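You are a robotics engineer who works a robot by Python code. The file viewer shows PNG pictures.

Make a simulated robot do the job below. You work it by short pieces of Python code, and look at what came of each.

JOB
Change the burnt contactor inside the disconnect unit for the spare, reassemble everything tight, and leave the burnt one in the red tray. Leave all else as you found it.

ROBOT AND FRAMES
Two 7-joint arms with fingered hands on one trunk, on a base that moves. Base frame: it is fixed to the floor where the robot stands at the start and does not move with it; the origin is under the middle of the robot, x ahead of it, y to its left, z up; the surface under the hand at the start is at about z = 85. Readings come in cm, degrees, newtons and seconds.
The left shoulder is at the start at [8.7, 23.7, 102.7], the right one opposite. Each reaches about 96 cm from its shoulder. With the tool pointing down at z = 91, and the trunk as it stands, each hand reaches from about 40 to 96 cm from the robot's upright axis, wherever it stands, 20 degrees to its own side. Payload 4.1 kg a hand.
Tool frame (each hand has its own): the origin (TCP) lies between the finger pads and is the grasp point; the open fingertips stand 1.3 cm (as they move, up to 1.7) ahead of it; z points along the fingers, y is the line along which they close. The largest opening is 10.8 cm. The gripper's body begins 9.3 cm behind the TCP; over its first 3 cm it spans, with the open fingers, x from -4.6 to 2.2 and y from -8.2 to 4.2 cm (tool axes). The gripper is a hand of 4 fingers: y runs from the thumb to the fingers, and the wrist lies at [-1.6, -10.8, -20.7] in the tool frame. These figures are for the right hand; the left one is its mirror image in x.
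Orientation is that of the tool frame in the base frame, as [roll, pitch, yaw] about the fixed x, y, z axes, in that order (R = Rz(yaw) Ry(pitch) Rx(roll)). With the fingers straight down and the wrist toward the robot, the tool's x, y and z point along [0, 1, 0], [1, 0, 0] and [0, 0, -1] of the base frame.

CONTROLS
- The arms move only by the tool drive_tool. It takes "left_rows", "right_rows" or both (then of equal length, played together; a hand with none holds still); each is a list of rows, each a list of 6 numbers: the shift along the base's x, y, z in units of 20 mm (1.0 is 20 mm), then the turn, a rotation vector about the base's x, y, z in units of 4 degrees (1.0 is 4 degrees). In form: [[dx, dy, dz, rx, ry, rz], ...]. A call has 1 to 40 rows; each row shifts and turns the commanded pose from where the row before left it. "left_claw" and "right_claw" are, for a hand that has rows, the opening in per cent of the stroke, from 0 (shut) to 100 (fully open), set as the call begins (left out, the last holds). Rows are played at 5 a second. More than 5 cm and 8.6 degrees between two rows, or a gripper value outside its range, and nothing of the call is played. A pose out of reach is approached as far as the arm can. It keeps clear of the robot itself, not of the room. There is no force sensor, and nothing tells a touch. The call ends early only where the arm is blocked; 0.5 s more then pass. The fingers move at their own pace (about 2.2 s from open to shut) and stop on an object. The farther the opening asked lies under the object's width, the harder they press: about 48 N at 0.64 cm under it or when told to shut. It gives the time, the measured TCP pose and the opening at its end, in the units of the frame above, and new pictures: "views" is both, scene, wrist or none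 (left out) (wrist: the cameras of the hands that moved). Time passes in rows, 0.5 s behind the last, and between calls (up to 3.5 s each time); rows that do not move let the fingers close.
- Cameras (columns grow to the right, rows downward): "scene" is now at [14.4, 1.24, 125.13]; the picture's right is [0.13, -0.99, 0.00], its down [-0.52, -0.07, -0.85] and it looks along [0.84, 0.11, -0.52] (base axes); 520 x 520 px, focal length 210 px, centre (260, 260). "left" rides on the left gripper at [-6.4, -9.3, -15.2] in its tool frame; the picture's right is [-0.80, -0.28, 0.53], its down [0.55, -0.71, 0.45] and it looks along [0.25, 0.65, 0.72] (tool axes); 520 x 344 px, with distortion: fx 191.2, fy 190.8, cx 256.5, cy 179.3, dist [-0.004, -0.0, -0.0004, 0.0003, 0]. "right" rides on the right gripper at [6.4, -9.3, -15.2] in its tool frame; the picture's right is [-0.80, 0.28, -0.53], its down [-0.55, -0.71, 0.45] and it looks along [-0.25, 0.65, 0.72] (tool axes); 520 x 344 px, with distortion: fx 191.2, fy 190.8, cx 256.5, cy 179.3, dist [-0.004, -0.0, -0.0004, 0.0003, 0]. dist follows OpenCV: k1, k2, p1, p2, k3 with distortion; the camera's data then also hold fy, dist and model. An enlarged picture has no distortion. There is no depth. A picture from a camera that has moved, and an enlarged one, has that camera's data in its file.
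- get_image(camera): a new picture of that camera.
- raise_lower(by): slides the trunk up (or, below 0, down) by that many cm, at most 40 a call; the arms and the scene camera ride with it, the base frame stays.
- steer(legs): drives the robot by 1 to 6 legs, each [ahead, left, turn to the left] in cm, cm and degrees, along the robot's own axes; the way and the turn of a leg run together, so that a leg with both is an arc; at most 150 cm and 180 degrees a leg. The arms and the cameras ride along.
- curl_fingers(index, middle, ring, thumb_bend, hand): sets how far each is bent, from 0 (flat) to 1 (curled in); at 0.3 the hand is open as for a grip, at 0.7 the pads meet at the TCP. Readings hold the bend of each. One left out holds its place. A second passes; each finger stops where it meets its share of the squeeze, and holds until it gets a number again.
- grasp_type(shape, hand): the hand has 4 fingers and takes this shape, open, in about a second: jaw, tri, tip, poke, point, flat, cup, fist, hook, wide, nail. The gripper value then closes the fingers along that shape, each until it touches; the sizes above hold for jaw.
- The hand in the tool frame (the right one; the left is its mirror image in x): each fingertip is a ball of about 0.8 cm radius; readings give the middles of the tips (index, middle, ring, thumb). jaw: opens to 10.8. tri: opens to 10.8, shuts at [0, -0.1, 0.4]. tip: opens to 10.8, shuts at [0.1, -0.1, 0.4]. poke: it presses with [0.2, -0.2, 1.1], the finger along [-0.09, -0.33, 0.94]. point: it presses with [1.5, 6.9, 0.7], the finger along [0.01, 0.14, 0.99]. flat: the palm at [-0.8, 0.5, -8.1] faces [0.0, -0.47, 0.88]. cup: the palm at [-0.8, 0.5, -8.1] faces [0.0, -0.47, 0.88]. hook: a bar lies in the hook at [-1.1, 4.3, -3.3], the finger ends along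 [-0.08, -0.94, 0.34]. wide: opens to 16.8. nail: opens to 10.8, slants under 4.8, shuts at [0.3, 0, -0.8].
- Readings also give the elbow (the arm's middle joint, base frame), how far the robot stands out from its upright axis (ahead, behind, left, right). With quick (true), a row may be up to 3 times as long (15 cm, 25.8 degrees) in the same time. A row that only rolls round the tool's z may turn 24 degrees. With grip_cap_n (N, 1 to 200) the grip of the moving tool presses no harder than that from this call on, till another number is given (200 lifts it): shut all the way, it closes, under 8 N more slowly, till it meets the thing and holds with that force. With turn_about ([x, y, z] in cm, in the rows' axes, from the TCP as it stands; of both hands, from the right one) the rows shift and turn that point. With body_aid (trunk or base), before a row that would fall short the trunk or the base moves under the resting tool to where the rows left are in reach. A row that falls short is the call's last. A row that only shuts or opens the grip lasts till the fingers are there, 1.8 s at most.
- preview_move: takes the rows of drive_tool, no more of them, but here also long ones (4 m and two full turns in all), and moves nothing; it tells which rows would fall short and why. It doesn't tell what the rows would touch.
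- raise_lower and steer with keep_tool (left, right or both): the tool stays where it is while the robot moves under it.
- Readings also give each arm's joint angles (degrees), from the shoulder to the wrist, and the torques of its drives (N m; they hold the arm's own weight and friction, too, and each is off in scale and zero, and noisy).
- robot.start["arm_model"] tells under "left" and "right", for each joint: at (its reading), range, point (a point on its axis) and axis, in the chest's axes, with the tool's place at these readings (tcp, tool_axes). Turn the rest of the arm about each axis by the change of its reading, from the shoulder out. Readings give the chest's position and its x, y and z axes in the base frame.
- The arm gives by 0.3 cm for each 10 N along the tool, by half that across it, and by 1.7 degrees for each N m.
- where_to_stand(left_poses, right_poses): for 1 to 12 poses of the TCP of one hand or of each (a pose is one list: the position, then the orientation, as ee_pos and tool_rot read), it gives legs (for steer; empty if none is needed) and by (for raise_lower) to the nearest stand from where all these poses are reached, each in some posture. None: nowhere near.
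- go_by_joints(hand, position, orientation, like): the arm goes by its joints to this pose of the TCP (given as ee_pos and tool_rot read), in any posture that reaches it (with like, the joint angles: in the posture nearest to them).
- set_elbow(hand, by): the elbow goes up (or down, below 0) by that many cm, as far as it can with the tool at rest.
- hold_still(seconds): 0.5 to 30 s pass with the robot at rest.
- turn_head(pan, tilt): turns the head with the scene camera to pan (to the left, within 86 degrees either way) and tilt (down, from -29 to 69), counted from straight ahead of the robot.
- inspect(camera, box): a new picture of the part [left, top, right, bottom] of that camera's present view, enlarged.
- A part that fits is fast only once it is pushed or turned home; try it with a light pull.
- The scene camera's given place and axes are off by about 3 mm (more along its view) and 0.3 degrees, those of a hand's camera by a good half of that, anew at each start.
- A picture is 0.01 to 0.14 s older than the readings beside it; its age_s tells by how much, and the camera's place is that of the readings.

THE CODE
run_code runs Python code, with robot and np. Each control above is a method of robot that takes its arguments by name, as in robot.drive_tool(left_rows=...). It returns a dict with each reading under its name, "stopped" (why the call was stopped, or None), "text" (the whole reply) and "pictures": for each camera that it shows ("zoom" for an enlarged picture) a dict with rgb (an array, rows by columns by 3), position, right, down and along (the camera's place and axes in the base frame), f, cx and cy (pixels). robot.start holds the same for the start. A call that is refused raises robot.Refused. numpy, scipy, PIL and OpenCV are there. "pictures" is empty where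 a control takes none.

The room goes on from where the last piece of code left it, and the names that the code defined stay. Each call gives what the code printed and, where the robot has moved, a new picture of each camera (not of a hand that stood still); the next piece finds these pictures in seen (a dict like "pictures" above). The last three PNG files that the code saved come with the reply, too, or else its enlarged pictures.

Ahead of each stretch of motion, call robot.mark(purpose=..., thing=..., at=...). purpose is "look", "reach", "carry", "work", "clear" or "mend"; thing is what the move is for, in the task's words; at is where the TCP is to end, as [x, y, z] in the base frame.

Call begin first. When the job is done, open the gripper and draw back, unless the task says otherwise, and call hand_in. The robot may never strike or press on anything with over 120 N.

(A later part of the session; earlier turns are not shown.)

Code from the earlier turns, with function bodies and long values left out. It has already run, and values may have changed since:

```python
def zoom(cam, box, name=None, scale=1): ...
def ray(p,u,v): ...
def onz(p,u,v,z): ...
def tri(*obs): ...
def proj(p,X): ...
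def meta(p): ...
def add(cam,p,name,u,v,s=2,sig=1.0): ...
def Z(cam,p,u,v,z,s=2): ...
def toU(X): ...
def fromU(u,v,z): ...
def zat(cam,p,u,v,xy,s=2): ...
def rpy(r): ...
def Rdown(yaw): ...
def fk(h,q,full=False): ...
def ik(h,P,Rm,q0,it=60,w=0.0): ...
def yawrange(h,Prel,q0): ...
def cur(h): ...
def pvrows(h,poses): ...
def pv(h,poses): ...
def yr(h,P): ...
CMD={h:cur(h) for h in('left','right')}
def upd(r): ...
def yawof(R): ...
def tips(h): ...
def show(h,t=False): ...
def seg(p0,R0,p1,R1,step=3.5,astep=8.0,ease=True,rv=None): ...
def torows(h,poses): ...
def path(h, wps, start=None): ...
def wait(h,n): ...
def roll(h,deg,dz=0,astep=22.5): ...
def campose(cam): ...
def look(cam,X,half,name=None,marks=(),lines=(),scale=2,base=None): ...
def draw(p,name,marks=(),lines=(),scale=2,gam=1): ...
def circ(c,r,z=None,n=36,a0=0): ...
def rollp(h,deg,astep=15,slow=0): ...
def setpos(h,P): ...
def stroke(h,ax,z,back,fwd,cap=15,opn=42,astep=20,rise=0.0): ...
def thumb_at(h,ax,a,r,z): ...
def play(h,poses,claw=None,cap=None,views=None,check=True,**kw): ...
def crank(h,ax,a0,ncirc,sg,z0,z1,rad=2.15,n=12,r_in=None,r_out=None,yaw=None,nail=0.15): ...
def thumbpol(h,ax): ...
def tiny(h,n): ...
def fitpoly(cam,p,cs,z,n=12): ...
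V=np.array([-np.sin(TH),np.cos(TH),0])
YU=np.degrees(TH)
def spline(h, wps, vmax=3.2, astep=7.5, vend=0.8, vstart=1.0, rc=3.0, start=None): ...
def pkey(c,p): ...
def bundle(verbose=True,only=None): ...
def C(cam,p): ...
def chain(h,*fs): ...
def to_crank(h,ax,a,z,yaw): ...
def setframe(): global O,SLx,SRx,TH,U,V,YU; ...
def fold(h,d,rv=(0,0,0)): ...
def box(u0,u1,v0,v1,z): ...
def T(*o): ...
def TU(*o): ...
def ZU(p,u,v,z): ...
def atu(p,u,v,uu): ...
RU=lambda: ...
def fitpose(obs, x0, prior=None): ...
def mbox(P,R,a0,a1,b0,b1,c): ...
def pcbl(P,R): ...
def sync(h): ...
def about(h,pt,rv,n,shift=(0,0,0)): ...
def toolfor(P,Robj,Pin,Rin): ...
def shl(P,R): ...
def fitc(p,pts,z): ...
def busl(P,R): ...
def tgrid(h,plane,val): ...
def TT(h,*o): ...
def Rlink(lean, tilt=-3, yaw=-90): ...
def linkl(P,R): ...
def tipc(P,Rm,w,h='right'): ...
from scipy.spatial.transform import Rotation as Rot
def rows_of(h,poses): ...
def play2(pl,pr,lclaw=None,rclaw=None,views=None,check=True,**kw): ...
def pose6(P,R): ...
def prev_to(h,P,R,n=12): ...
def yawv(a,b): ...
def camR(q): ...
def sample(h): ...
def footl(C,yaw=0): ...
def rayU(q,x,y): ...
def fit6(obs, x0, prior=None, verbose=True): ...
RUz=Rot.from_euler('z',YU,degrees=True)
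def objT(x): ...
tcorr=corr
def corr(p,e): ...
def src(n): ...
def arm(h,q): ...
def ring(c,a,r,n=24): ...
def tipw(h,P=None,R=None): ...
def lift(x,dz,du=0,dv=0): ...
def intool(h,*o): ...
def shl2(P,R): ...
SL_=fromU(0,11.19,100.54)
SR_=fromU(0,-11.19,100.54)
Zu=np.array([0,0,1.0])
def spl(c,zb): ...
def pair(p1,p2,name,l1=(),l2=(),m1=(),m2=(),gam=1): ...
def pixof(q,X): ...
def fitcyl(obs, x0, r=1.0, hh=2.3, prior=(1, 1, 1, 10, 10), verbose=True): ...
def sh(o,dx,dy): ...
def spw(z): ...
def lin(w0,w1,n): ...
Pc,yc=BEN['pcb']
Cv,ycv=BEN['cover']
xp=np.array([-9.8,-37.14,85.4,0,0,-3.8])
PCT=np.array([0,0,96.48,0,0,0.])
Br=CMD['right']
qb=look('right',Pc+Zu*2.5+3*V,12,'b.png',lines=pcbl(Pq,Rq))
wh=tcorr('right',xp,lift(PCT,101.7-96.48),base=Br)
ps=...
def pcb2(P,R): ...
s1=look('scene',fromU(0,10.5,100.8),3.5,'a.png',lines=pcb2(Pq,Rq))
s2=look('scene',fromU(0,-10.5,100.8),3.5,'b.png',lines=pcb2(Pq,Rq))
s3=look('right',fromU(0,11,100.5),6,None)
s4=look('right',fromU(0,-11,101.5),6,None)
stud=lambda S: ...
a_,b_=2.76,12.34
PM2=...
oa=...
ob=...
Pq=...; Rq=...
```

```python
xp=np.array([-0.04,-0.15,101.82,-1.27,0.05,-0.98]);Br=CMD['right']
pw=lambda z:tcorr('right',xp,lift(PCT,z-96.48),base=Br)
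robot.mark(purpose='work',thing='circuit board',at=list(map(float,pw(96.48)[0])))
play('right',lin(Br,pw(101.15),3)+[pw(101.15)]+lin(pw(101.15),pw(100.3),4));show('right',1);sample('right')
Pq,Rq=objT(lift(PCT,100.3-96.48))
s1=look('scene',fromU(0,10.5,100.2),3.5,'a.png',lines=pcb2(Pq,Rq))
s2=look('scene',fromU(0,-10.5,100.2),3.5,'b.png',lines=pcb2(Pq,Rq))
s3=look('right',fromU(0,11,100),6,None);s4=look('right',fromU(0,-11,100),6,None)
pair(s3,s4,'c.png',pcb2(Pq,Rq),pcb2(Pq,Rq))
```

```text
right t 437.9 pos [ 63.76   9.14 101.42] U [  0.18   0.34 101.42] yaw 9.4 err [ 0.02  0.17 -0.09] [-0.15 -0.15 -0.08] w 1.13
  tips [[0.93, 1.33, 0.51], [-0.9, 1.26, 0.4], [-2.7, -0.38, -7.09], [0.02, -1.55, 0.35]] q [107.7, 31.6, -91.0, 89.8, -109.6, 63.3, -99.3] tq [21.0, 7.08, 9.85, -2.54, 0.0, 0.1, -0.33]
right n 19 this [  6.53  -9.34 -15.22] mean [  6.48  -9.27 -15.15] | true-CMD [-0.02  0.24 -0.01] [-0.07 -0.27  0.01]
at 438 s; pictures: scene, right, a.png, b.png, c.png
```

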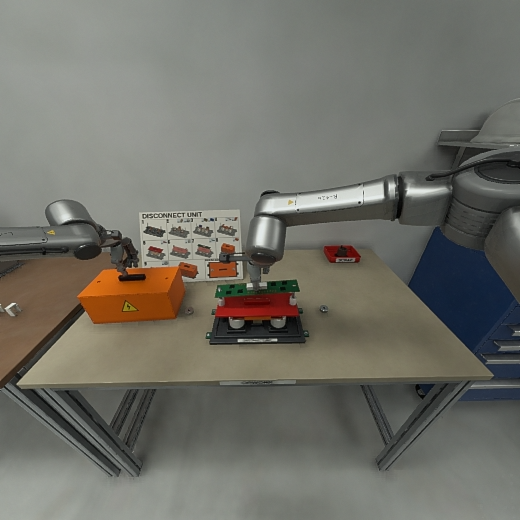

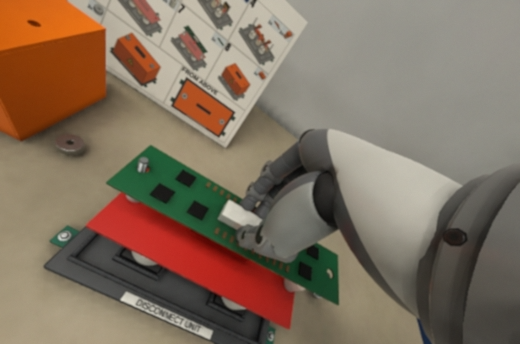

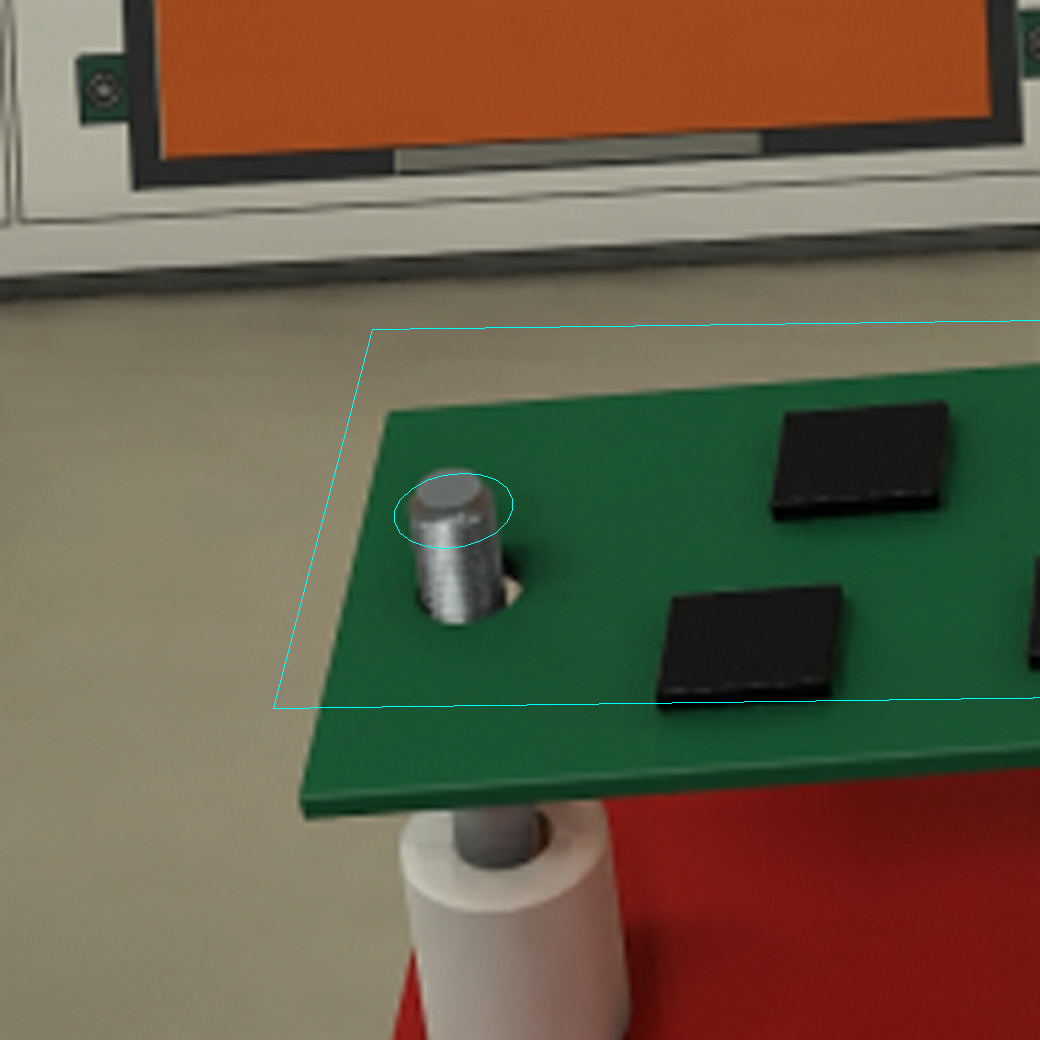

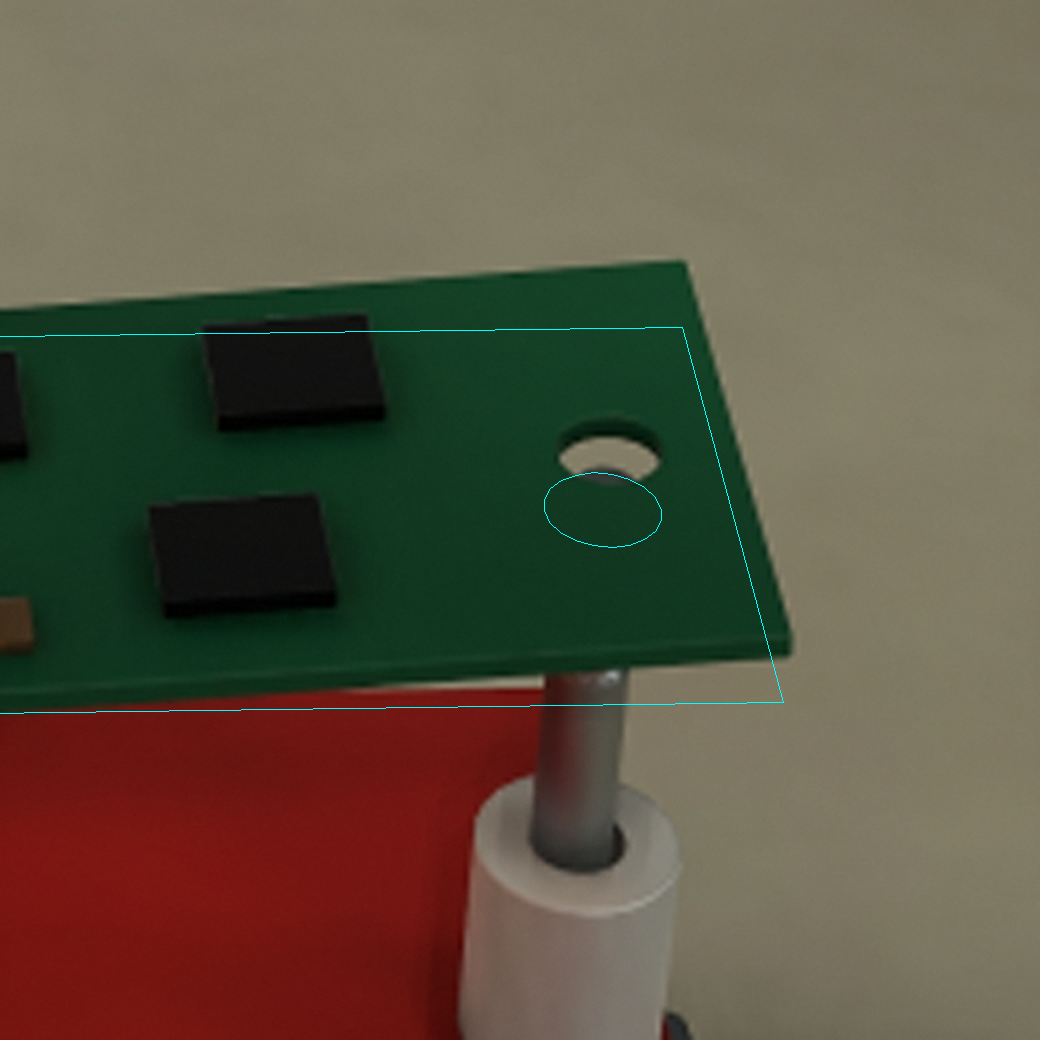

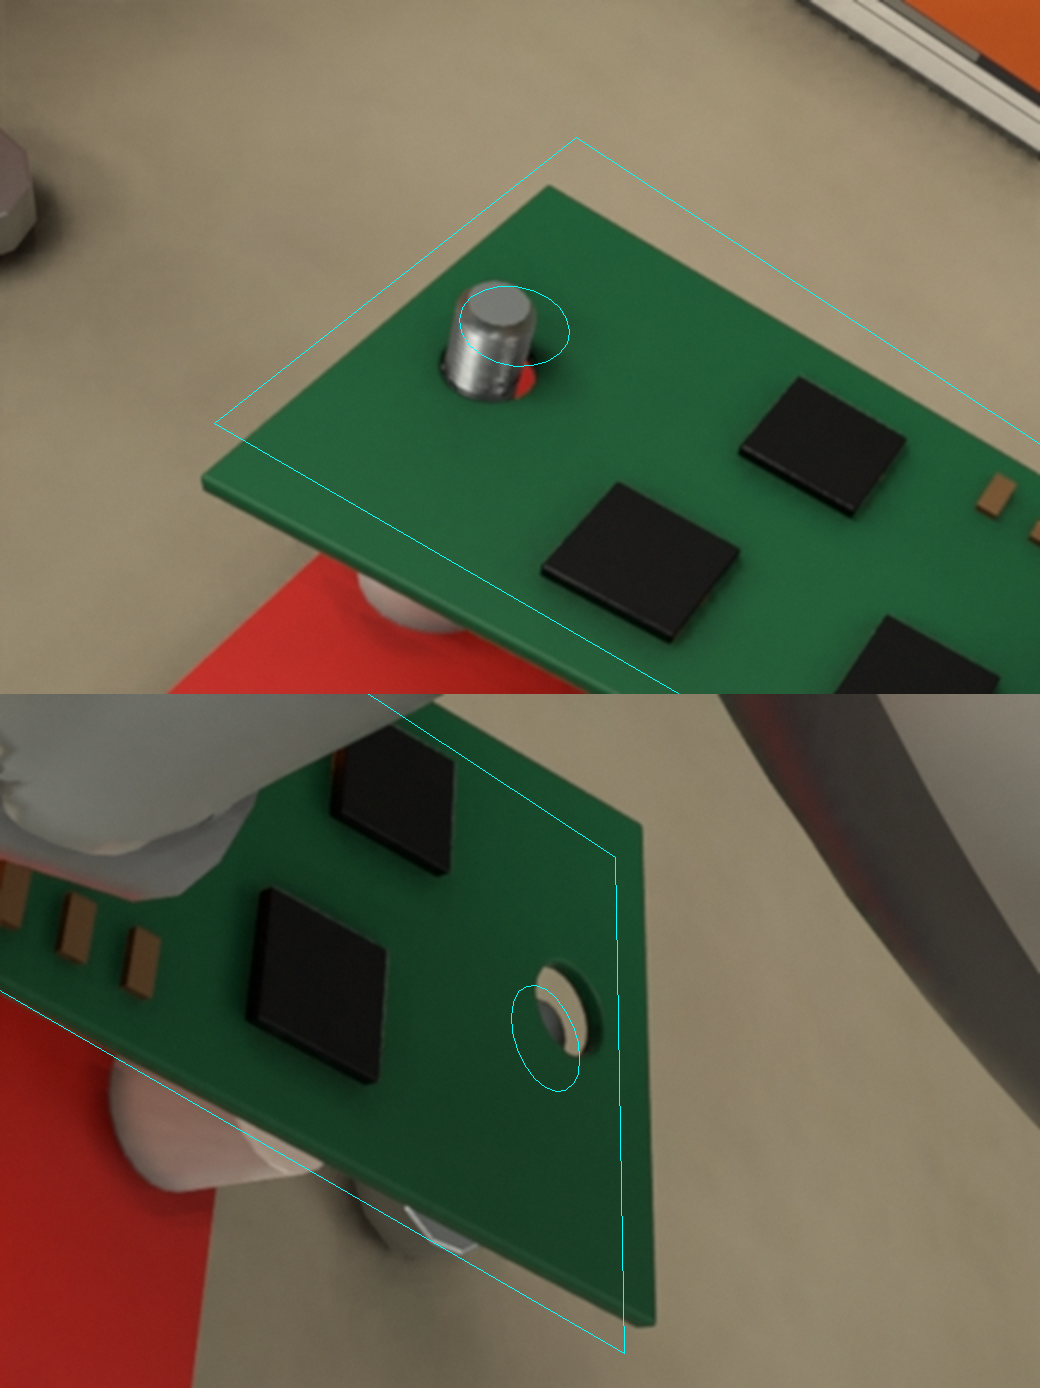

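```python
oa=[(s1,388,412,PM2['BL']),(s1,301,798,PM2['FL']),(s1,469,589,PM2['hL'],0.6),(s1,305,821,PM2['FL0']),(s2,685,260,PM2['BR']),(s2,793,632,PM2['FR']),(s2,610,451,PM2['hR']),(s2,790,656,PM2['FR0'])]
ob=[(s3,549,185,PM2['BL']),(s3,202,478,PM2['FL']),(s3,488,368,PM2['hL'],0.6),(s4,642,131,PM2['BR']),(s4,656,630,PM2['FR']),(s4,571,314,PM2['hR'])]
for nm,o in dict(scene=oa,right=ob,all=oa+ob).items():
    print(nm);x=fit6(o,lift(PCT,3.8),prior=[1,1,1,9,5,10])
    Pq,Rq=objT(x);print('  holes',toU(Pq+Rq.apply(PM2['hL'])),toU(Pq+Rq.apply(PM2['hR'])))
print('stud tip L',TU((s1,447,493),(s3,499,305)),ZU(s1,447,493,100.54),ZU(s3,499,305,100.54))
print('shank R',atu(s2,585,690,0),atu(s2,576,830,0))
```

```text
scene
pose [ -0.02  -0.07 100.2   -3.7   -0.55   0.73] sd [0.05 0.02 0.04 0.25 0.35 0.29] res [0.01 0.01 0.01 0.01 0.01 0.02 0.02 0.01]
  holes [-0.16 11.08 99.48] [  0.12 -11.21 100.92]
right
pose [  0.04   0.14 100.09  -3.65  -0.57   0.72] sd [0.03 0.05 0.04 0.4  0.46 0.23] res [0.   0.   0.01 0.01 0.   0.01]
  holes [-0.1  11.29 99.38] [  0.18 -11.   100.8 ]
all
pose [  0.02  -0.05 100.16  -2.95  -0.47   1.35] sd [0.02 0.01 0.02 0.11 0.27 0.1 ] res [0.08 0.04 0.02 0.05 0.12 0.07 0.05 0.04 0.07 0.13 0.08 0.04 0.1  0.07]
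  holes [-0.24 11.1  99.58] [  0.28 -11.2  100.73]
stud tip L (array([ -0.13,  11.26, 100.64]), [0.08, 0.08]) [ -0.04  11.2  100.54] [ -0.04  11.38 100.54]
shank R [  0.   -11.17  98.11] [ -0.   -11.22  96.35]
at 438 s; pictures: none, as the robot has not moved
```

```python
robot.mark(purpose='mend',thing='circuit board',at=list(map(float,CMD['right'][0])))
Hl=fromU(0,11.19,99.45)
play('right',about('right',Hl,np.radians([0,0,-0.55]),3,shift=0.02*V));show('right',1)
s1=look('scene',fromU(0,10.5,100.2),3.5,'a.png')
s2=look('scene',fromU(0,-10.5,100.2),3.5,'b.png')
s3=look('right',fromU(0,11,100),6,None);s4=look('right',fromU(0,-11,100),6,None)
pair(s3,s4,'c.png')
```

```text
right t 439.0 pos [ 63.5    8.96 101.7 ] U [ -0.11   0.2  101.7 ] yaw 9.0 err [-0.13 -0.01  0.19] [-0.13 -0.25  0.07] w 1.21
  tips [[0.93, 1.33, 0.51], [-0.9, 1.26, 0.4], [-2.7, -0.38, -7.09], [0.02, -1.55, 0.35]] q [107.9, 31.6, -91.0, 90.0, -109.5, 63.8, -98.8] tq [22.48, 7.9, 11.05, -1.98, 0.12, -0.07, -0.27]
at 439 s; pictures: scene, a.png, b.png, c.png
```

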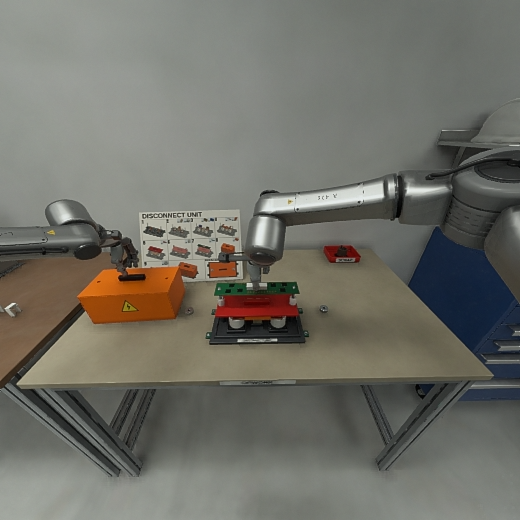

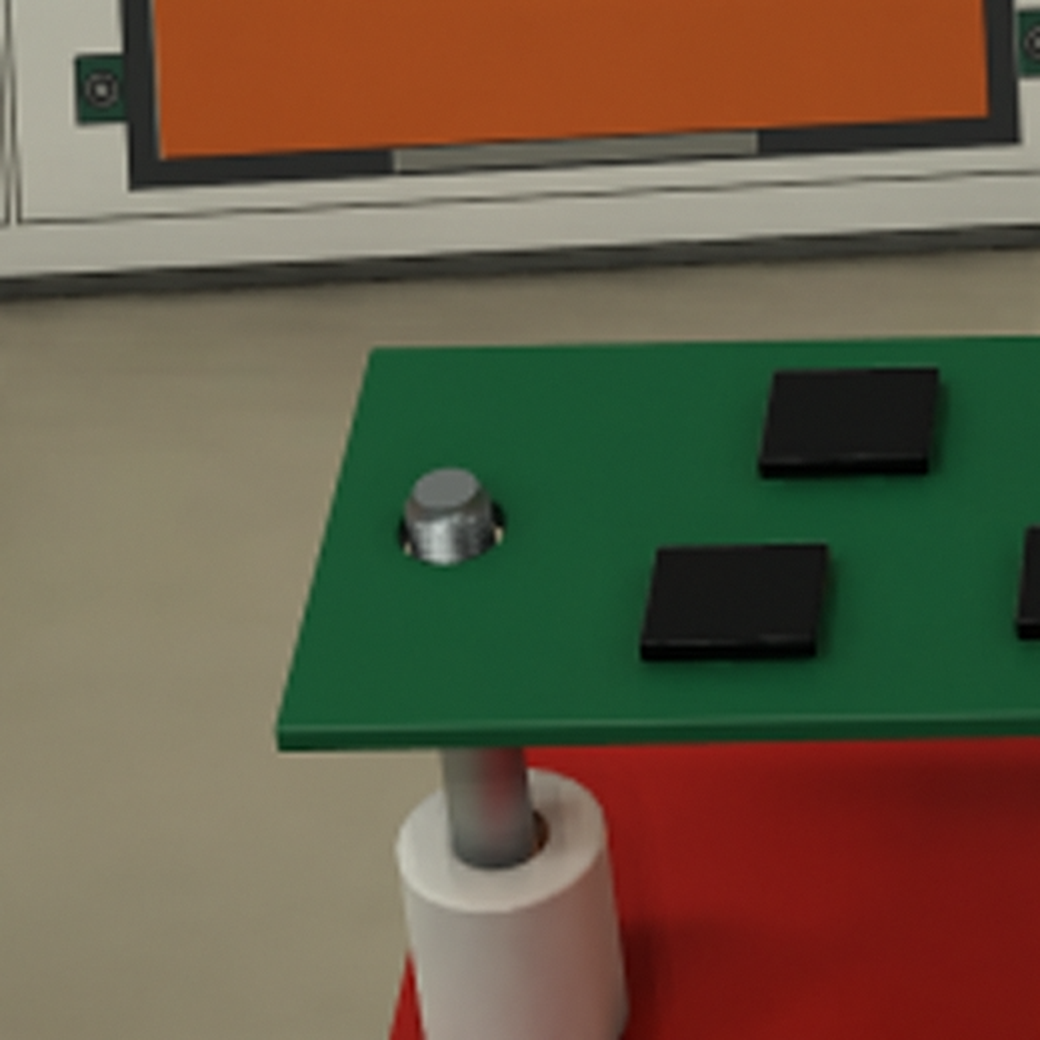

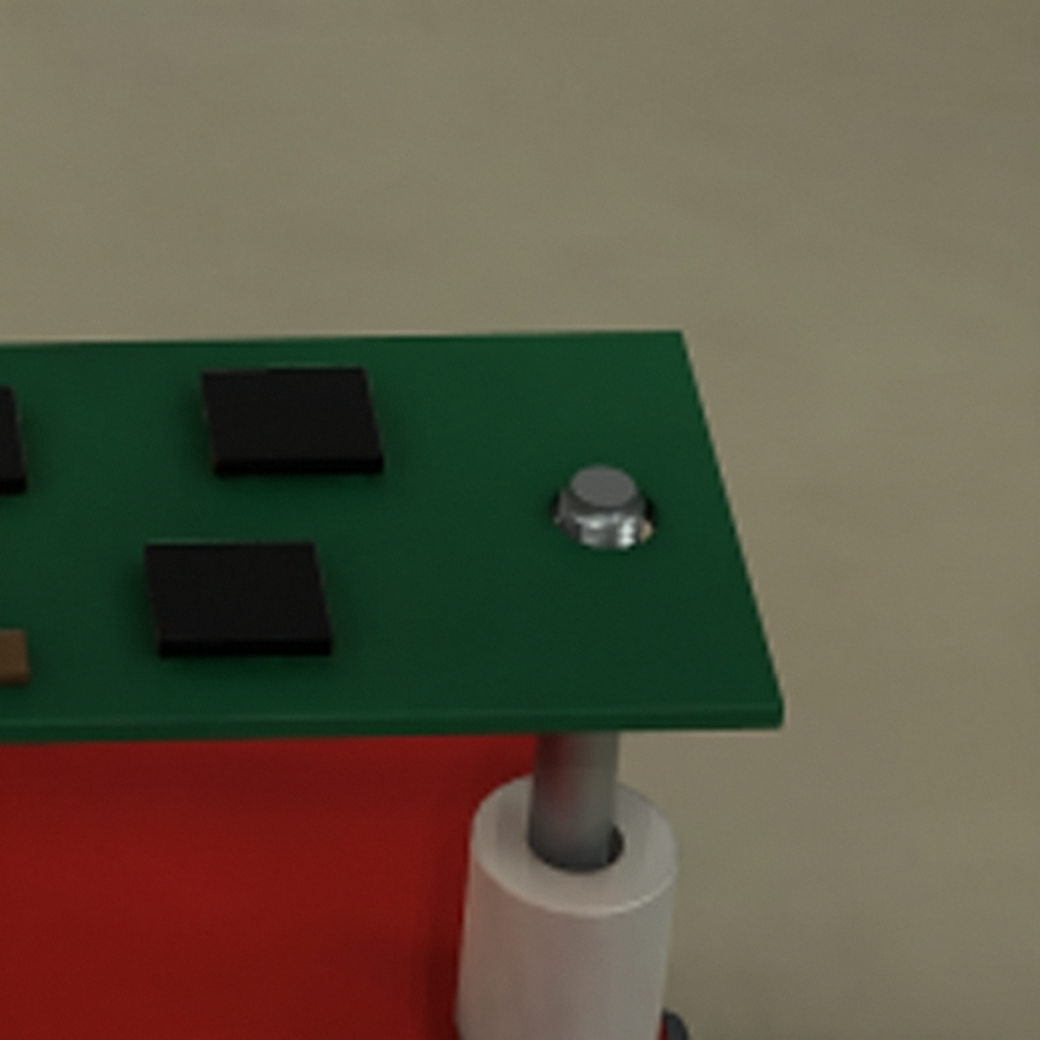

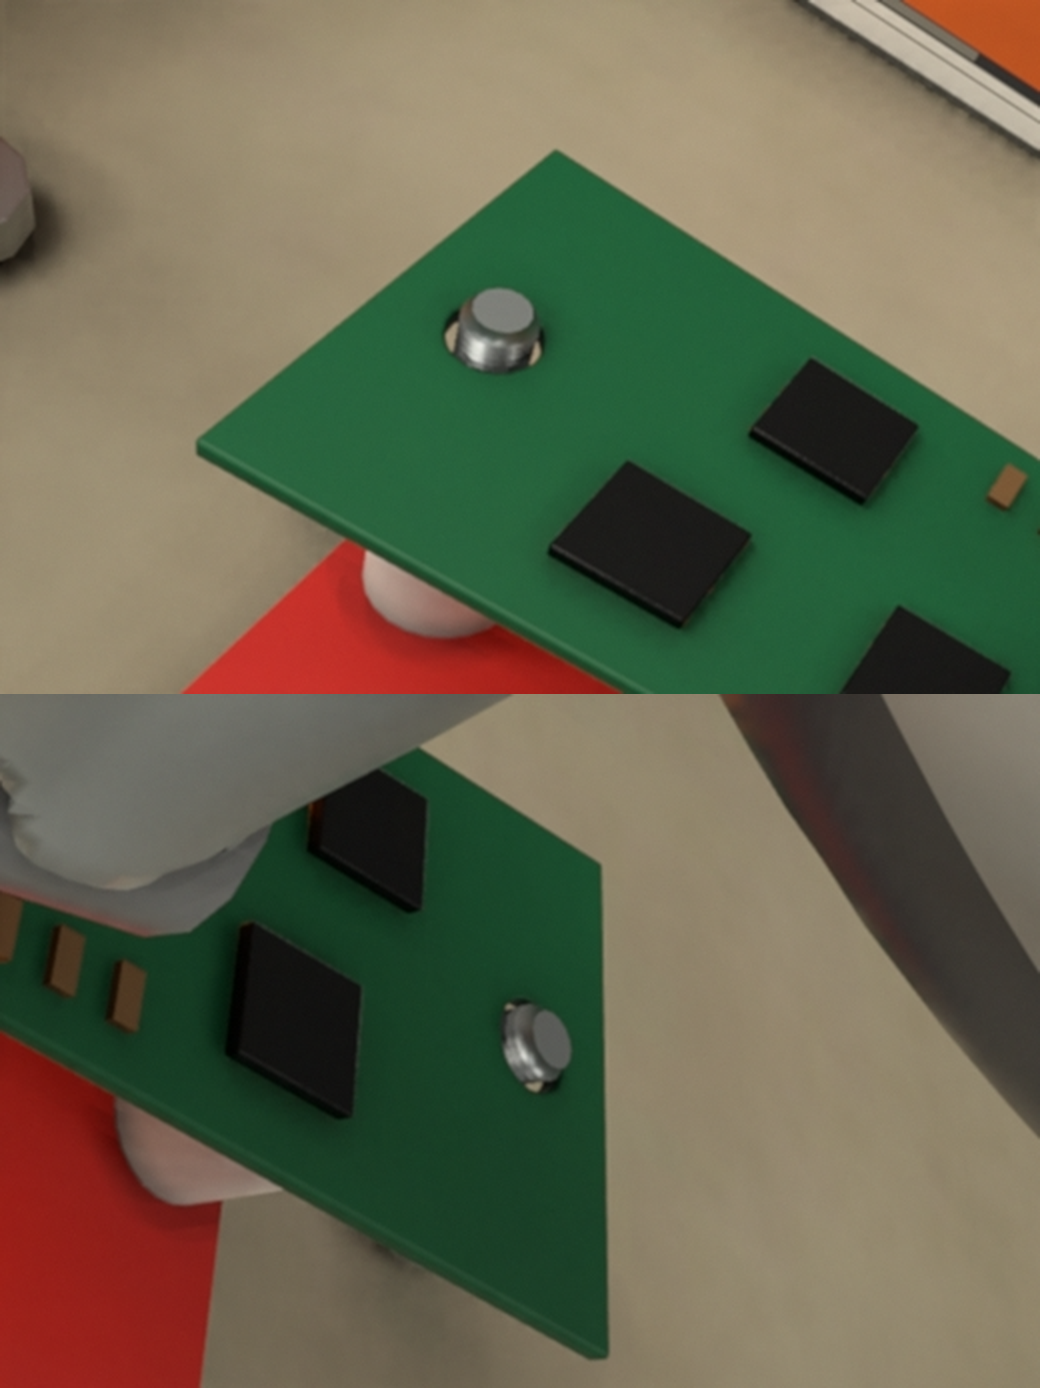

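```python
robot.mark(purpose='work',thing='circuit board',at=list(map(float,CMD['right'][0]-Zu*3.7)))
B0=CMD['right']
play('right',lin(B0,(B0[0]-Zu*2.5,B0[1]),7));show('right',1)
Pq,Rq=objT(lift(PCT,100.17-2.5-96.48))
qa=look('scene',fromU(0,0,98),14,'a.png',lines=pcb2(Pq,Rq))
qb=look('right',fromU(0,3,97.7),14,'b.png',lines=pcb2(Pq,Rq))
```

```text
right t 441.6 pos [63.63  8.96 98.99] U [ 0.02  0.18 98.99] yaw 9.0 err [-0.   -0.01 -0.02] [-0.13 -0.25  0.07] w 1.25
  tips [[0.91, 1.51, 0.4], [-1.01, 1.3, 0.4], [-2.7, -0.38, -7.09], [0.02, -1.55, 0.35]] q [106.1, 30.7, -92.1, 90.7, -112.3, 62.9, -96.4] tq [22.63, 8.29, 10.87, -1.4, 0.08, 0.45, -0.27]
at 442 s; pictures: scene, right, a.png, b.png
```

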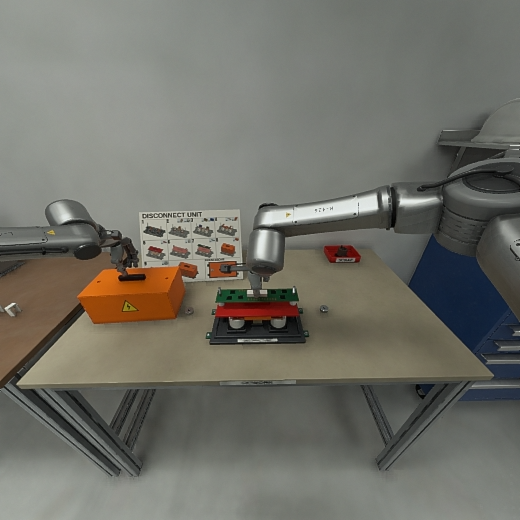

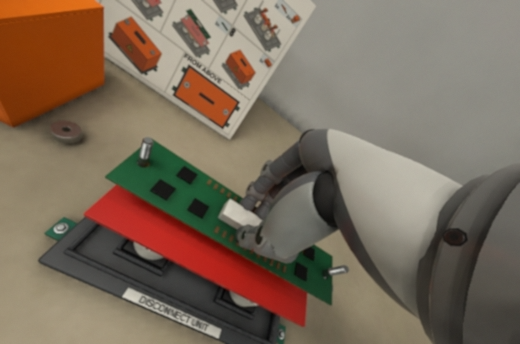

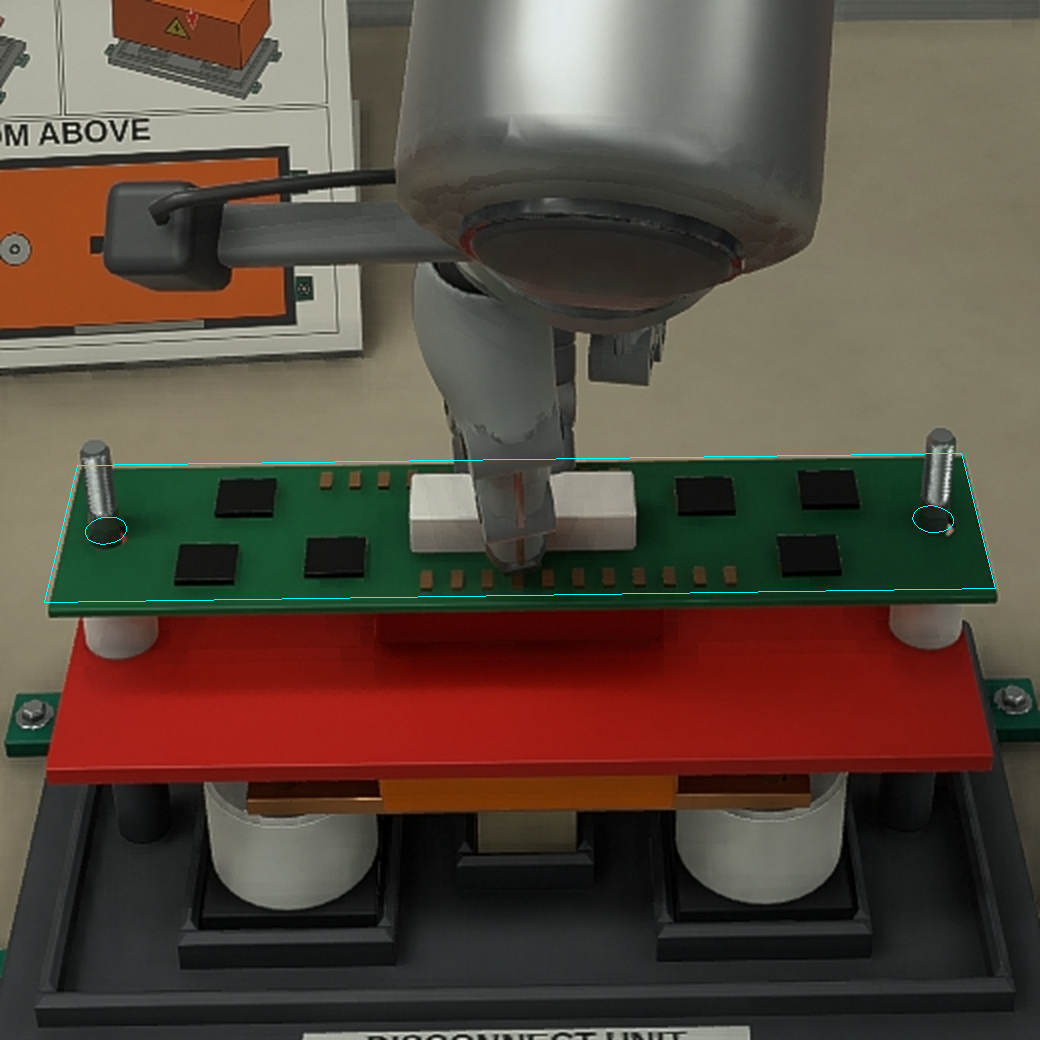

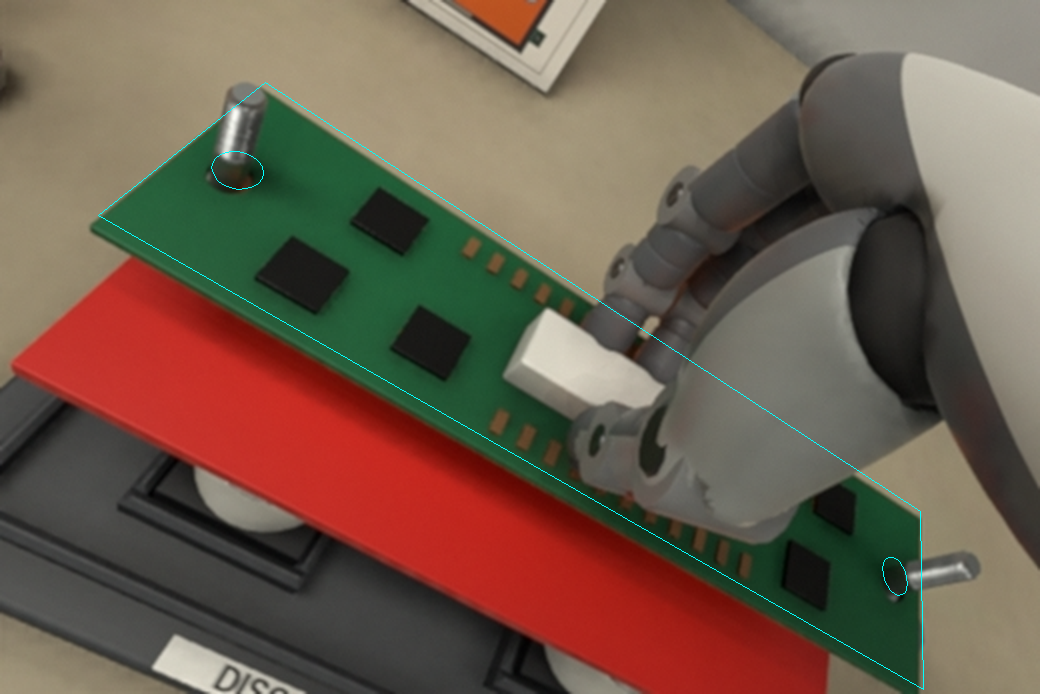

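```python
B0=CMD['right']
play('right',lin(B0,(B0[0]-Zu*1.18,B0[1]),4));show('right',1)
robot.mark(purpose='clear',thing='circuit board',at=[float(v) for v in fromU(3,-26,92)])
play('right',wait('right',2),claw=27);show('right',1)
B0=CMD['right']
pr=spline('right',[(B0[0]+Zu*6.5,B0[1]),(fromU(1.5,-18,104),YU+4),(fromU(3,-26,93),YU+10)],vmax=3.2,vstart=0.6,vend=0.9,rc=3)
for q,Q in pr: print(np.round(toU(q),1),end=' ')
play('right',pr);show('right',1)
Pq,Rq=objT(PCT)
qa=look('scene',fromU(0,0,96),14,'a.png',lines=pcb2(Pq,Rq))
qb=look('right',fromU(0,-10,96),7,'b.png',lines=pcb2(Pq,Rq),marks=[SR_])
def covl(P,R): return [mbox(P,R,-7.4,7.4,-13.56,13.56,0),mbox(P,R,-7.4,-7.4,-13.56,13.56,-12.1),mbox(P,R,-.7,.7,-4.1,4.1,2)]+[[P+R.apply(x) for x in circ(np.array([0,s*11.19,0]),.55,n=20)] for s in(1,-1)]
Rcv=RUz*Rot.from_euler('z',ycv,degrees=True)
qc=look('left',Cv+Zu*1-3*V,12,'c.png',lines=covl(Cv,Rcv),marks=tipw('left')[[0,1,3]])
```

```text
right t 442.9 pos [63.57  9.01 97.84] U [-0.03  0.24 97.84] yaw 9.0 err [-0.06  0.04  0.01] [-0.13 -0.25  0.07] w 1.34
  tips [[0.84, 1.28, 0.41], [-1.01, 1.3, 0.4], [-2.7, -0.38, -7.09], [0.02, -1.55, 0.35]] q [105.3, 30.0, -92.6, 90.6, -113.4, 62.5, -95.6] tq [20.94, 6.06, 9.29, -0.8, 0.62, 0.14, -0.43]
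right t 444.7 pos [63.43  8.92 97.9 ] U [-0.18  0.17 97.9 ] yaw 9.0 err [-0.2  -0.05  0.07] [-0.26 -0.07  0.08] w 3.17
  tips [[0.92, 2.23, 0.34], [-0.88, 2.28, 0.35], [-2.74, -0.84, -6.0], [-0.17, -2.51, 0.26]] q [105.3, 30.0, -92.6, 90.6, -113.4, 62.6, -95.6] tq [22.59, 7.56, 10.45, -2.07, 0.05, 0.04, -0.29]
[ 0.   0.2 98.4] [ 0.   0.2 99.6] [  0.    0.2 101.4] [  0.1  -0.3 103.3] [  0.2  -2.4 104.3] [  0.5  -5.6 104.2] [  0.8  -8.8 104.2] [  1.  -11.9 104.1] [  1.3 -15.1 104.1] [  1.6 -17.9 103.3] [  1.9 -20.  101.2] [  2.2 -21.9  98.7] [  2.5 -23.4  96.6] [  2.7 -24.6  94.9] [  2.9 -25.5  93.7] [  3. -26.  93.] right t 448.2 pos [ 70.2  -16.68  93.13] U [  2.96 -26.12  93.13] yaw 17.6 err [-0.02 -0.13  0.13] [-0.13 -0.25 -0.39] w 3.04
  tips [[0.92, 2.23, 0.34], [-0.88, 2.28, 0.35], [-2.74, -0.84, -6.0], [-0.18, -2.3, 0.35]] q [90.6, 58.9, -95.0, 89.9, -103.4, 41.7, -137.6] tq [21.75, 6.3, 10.8, -0.89, 0.64, -0.49, -0.4]
at 448 s; pictures: scene, right, a.png, b.png, c.png
```

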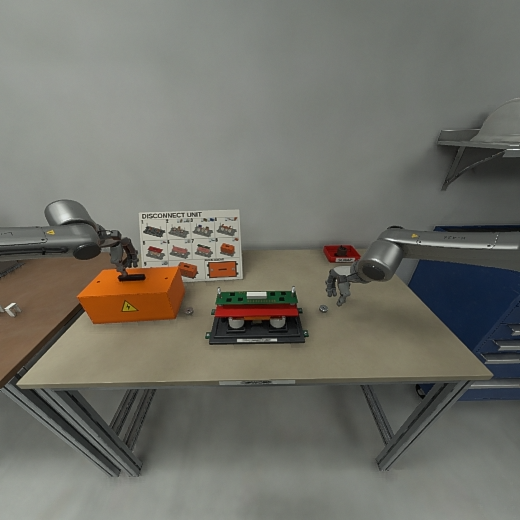

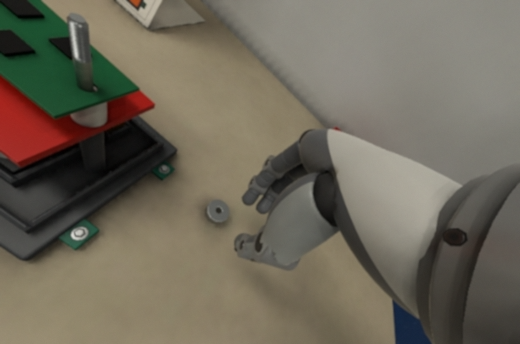

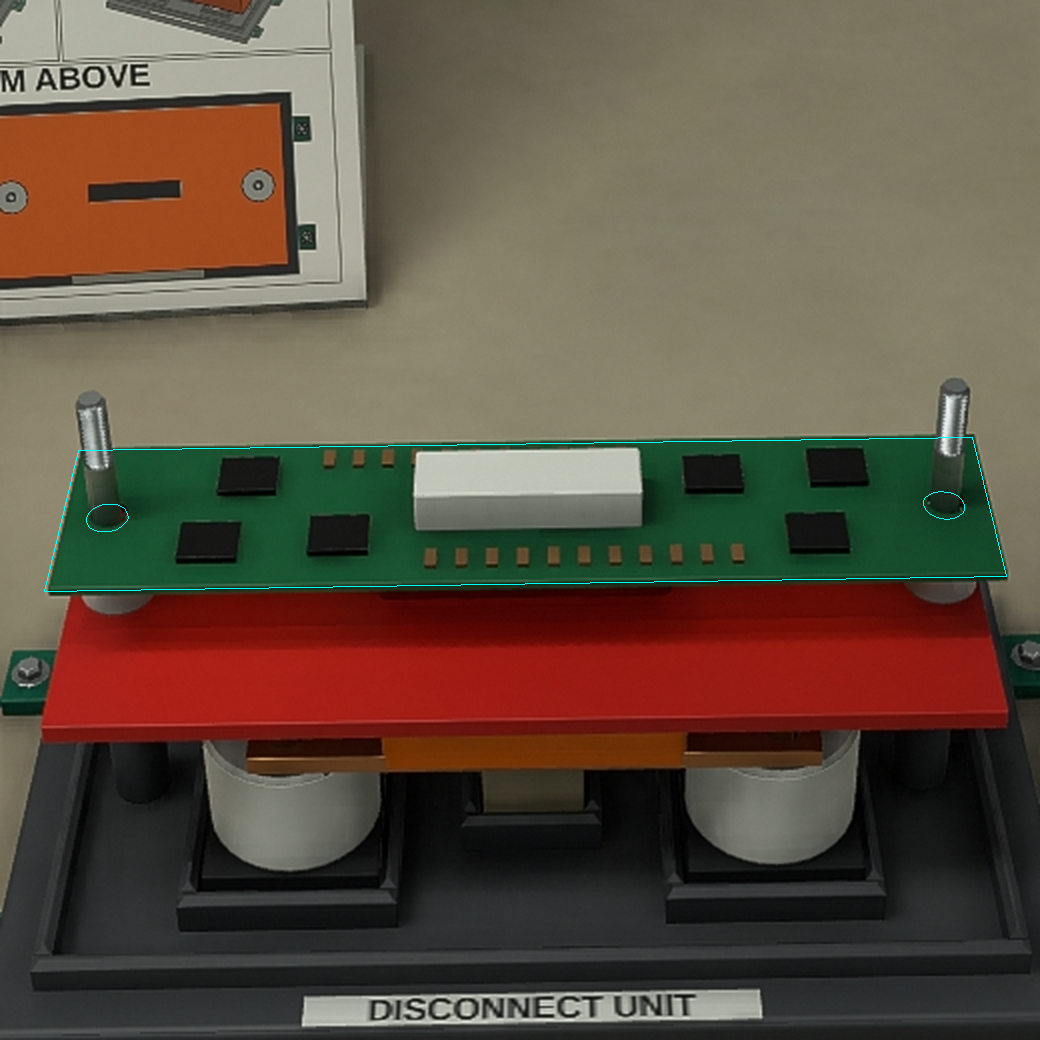

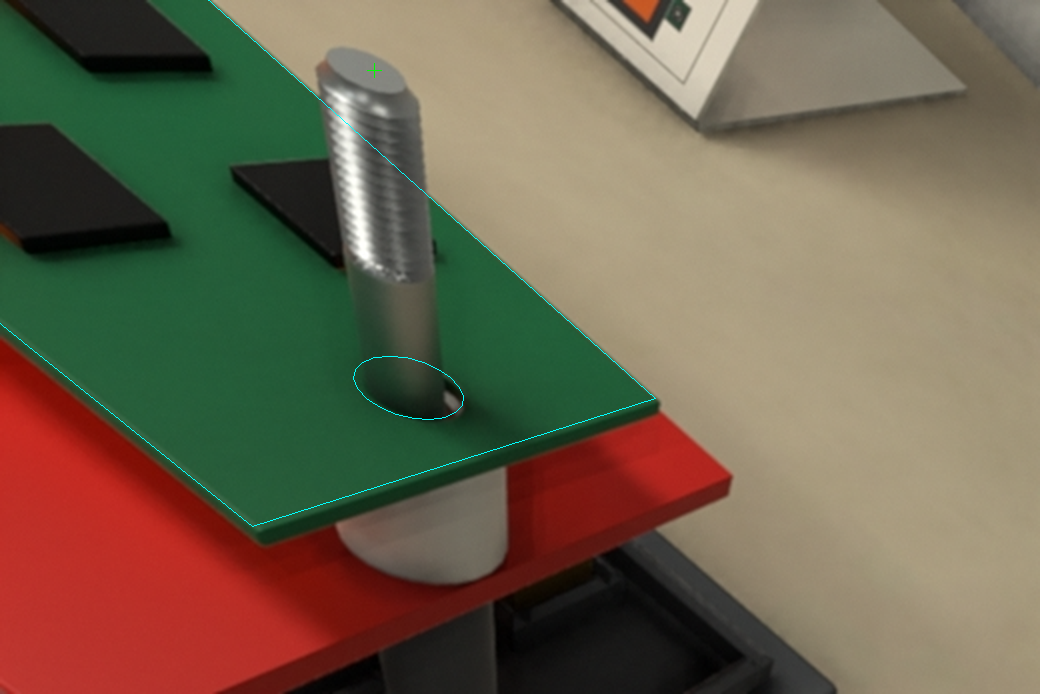

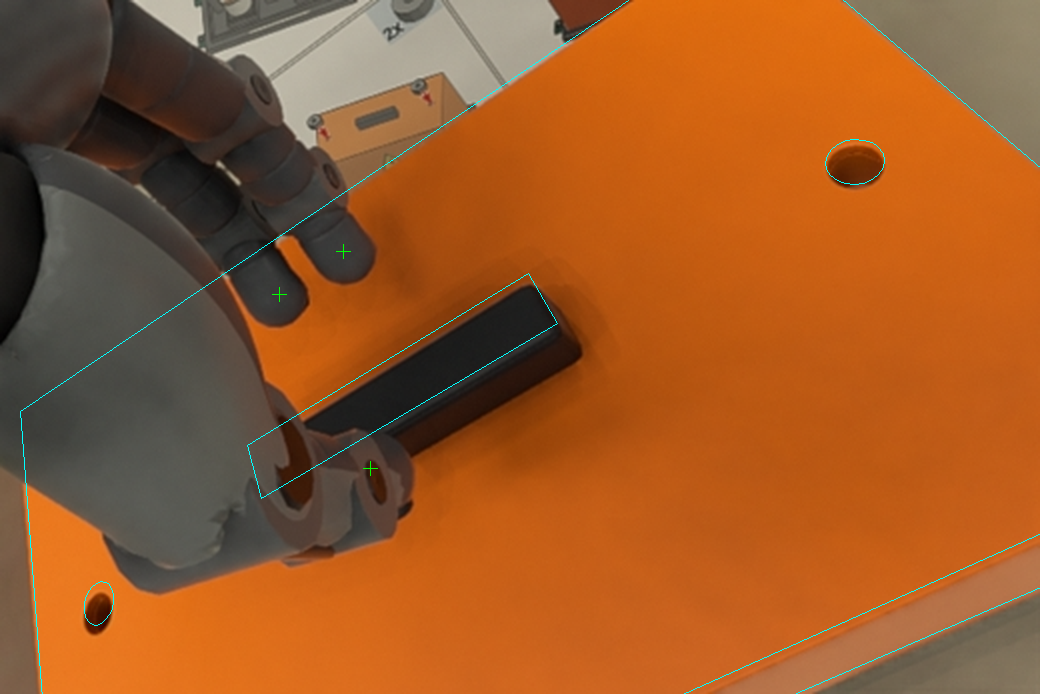

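```python
Pgc=Cv+Zu*1.5
robot.mark(purpose='reach',thing='cover',at=list(map(float,Pgc)))
play('left',spline('left',[(Pgc,YU+ycv)],vend=0.4,vstart=0.7),claw=24);show('left',1)
play('left',wait('left',5),claw=0,cap=25);show('left',1)
Bl=CMD['left'];xc=np.array([8.8,42.13,97.25,0,0,3.6]);CVT=np.array([0,0,98.48,0,0,0.])
qCB=look('left',Cv-3*V,14,'b.png',lines=covl(Cv,Rcv))
robot.mark(purpose='carry',thing='cover',at=[float(v) for v in tcorr('left',xc,CVT)[0]])
play('left',spline('left',[(Bl[0]+Zu*3,Bl[1])],vstart=0.3,vmax=0.9,vend=0.9));show('left',1)
qa=look('scene',Cv-Zu*2,19,'a.png',lines=covl(Cv+Zu*3,Rcv))
qb=look('left',Cv+Zu*3-3*V,14,'c.png',lines=covl(Cv+Zu*3,Rcv))
```

```text
left t 449.5 pos [66.56 51.64 98.6 ] U [ 8.86 42.04 98.6 ] yaw 11.4 err [ 0.07 -0.08 -0.15] [-0.08  0.39 -0.19] w 2.41
  tips [[-0.88, 2.14, 0.6], [1.01, 2.12, 0.36], [2.75, -0.74, -5.98], [0.07, -2.25, 0.37]] q [88.7, 92.3, -103.4, 106.4, 67.5, -42.4, 58.8] tq [15.58, 4.88, 9.87, -2.91, -1.1, 0.38, 0.08]
left t 451.8 pos [66.52 51.66 98.6 ] U [ 8.82 42.06 98.6 ] yaw 11.4 err [ 0.03 -0.06 -0.15] [-0.06  0.29 -0.19] w 0.94
  tips [[-0.92, 1.24, 0.46], [0.81, 1.16, 0.44], [2.7, -0.46, -7.03], [-0.02, -1.38, 0.35]] q [88.7, 92.3, -103.3, 106.5, 67.4, -42.4, 58.9] tq [16.43, 4.45, 10.38, -3.02, -1.14, 0.65, 0.04]
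left t 453.3 pos [ 66.46  51.74 101.9 ] U [  8.77  42.15 101.9 ] yaw 11.4 err [-0.03  0.02  0.15] [-0.08  0.39 -0.19] w 0.93
  tips [[-0.92, 1.24, 0.46], [0.81, 1.16, 0.44], [2.69, -0.45, -7.18], [-0.02, -1.38, 0.35]] q [91.4, 93.5, -101.4, 106.6, 71.6, -46.0, 55.3] tq [17.92, 3.52, 11.62, -3.7, -1.51, 0.67, 0.13]
at 453 s; pictures: scene, left, b.png, a.png, c.png
```

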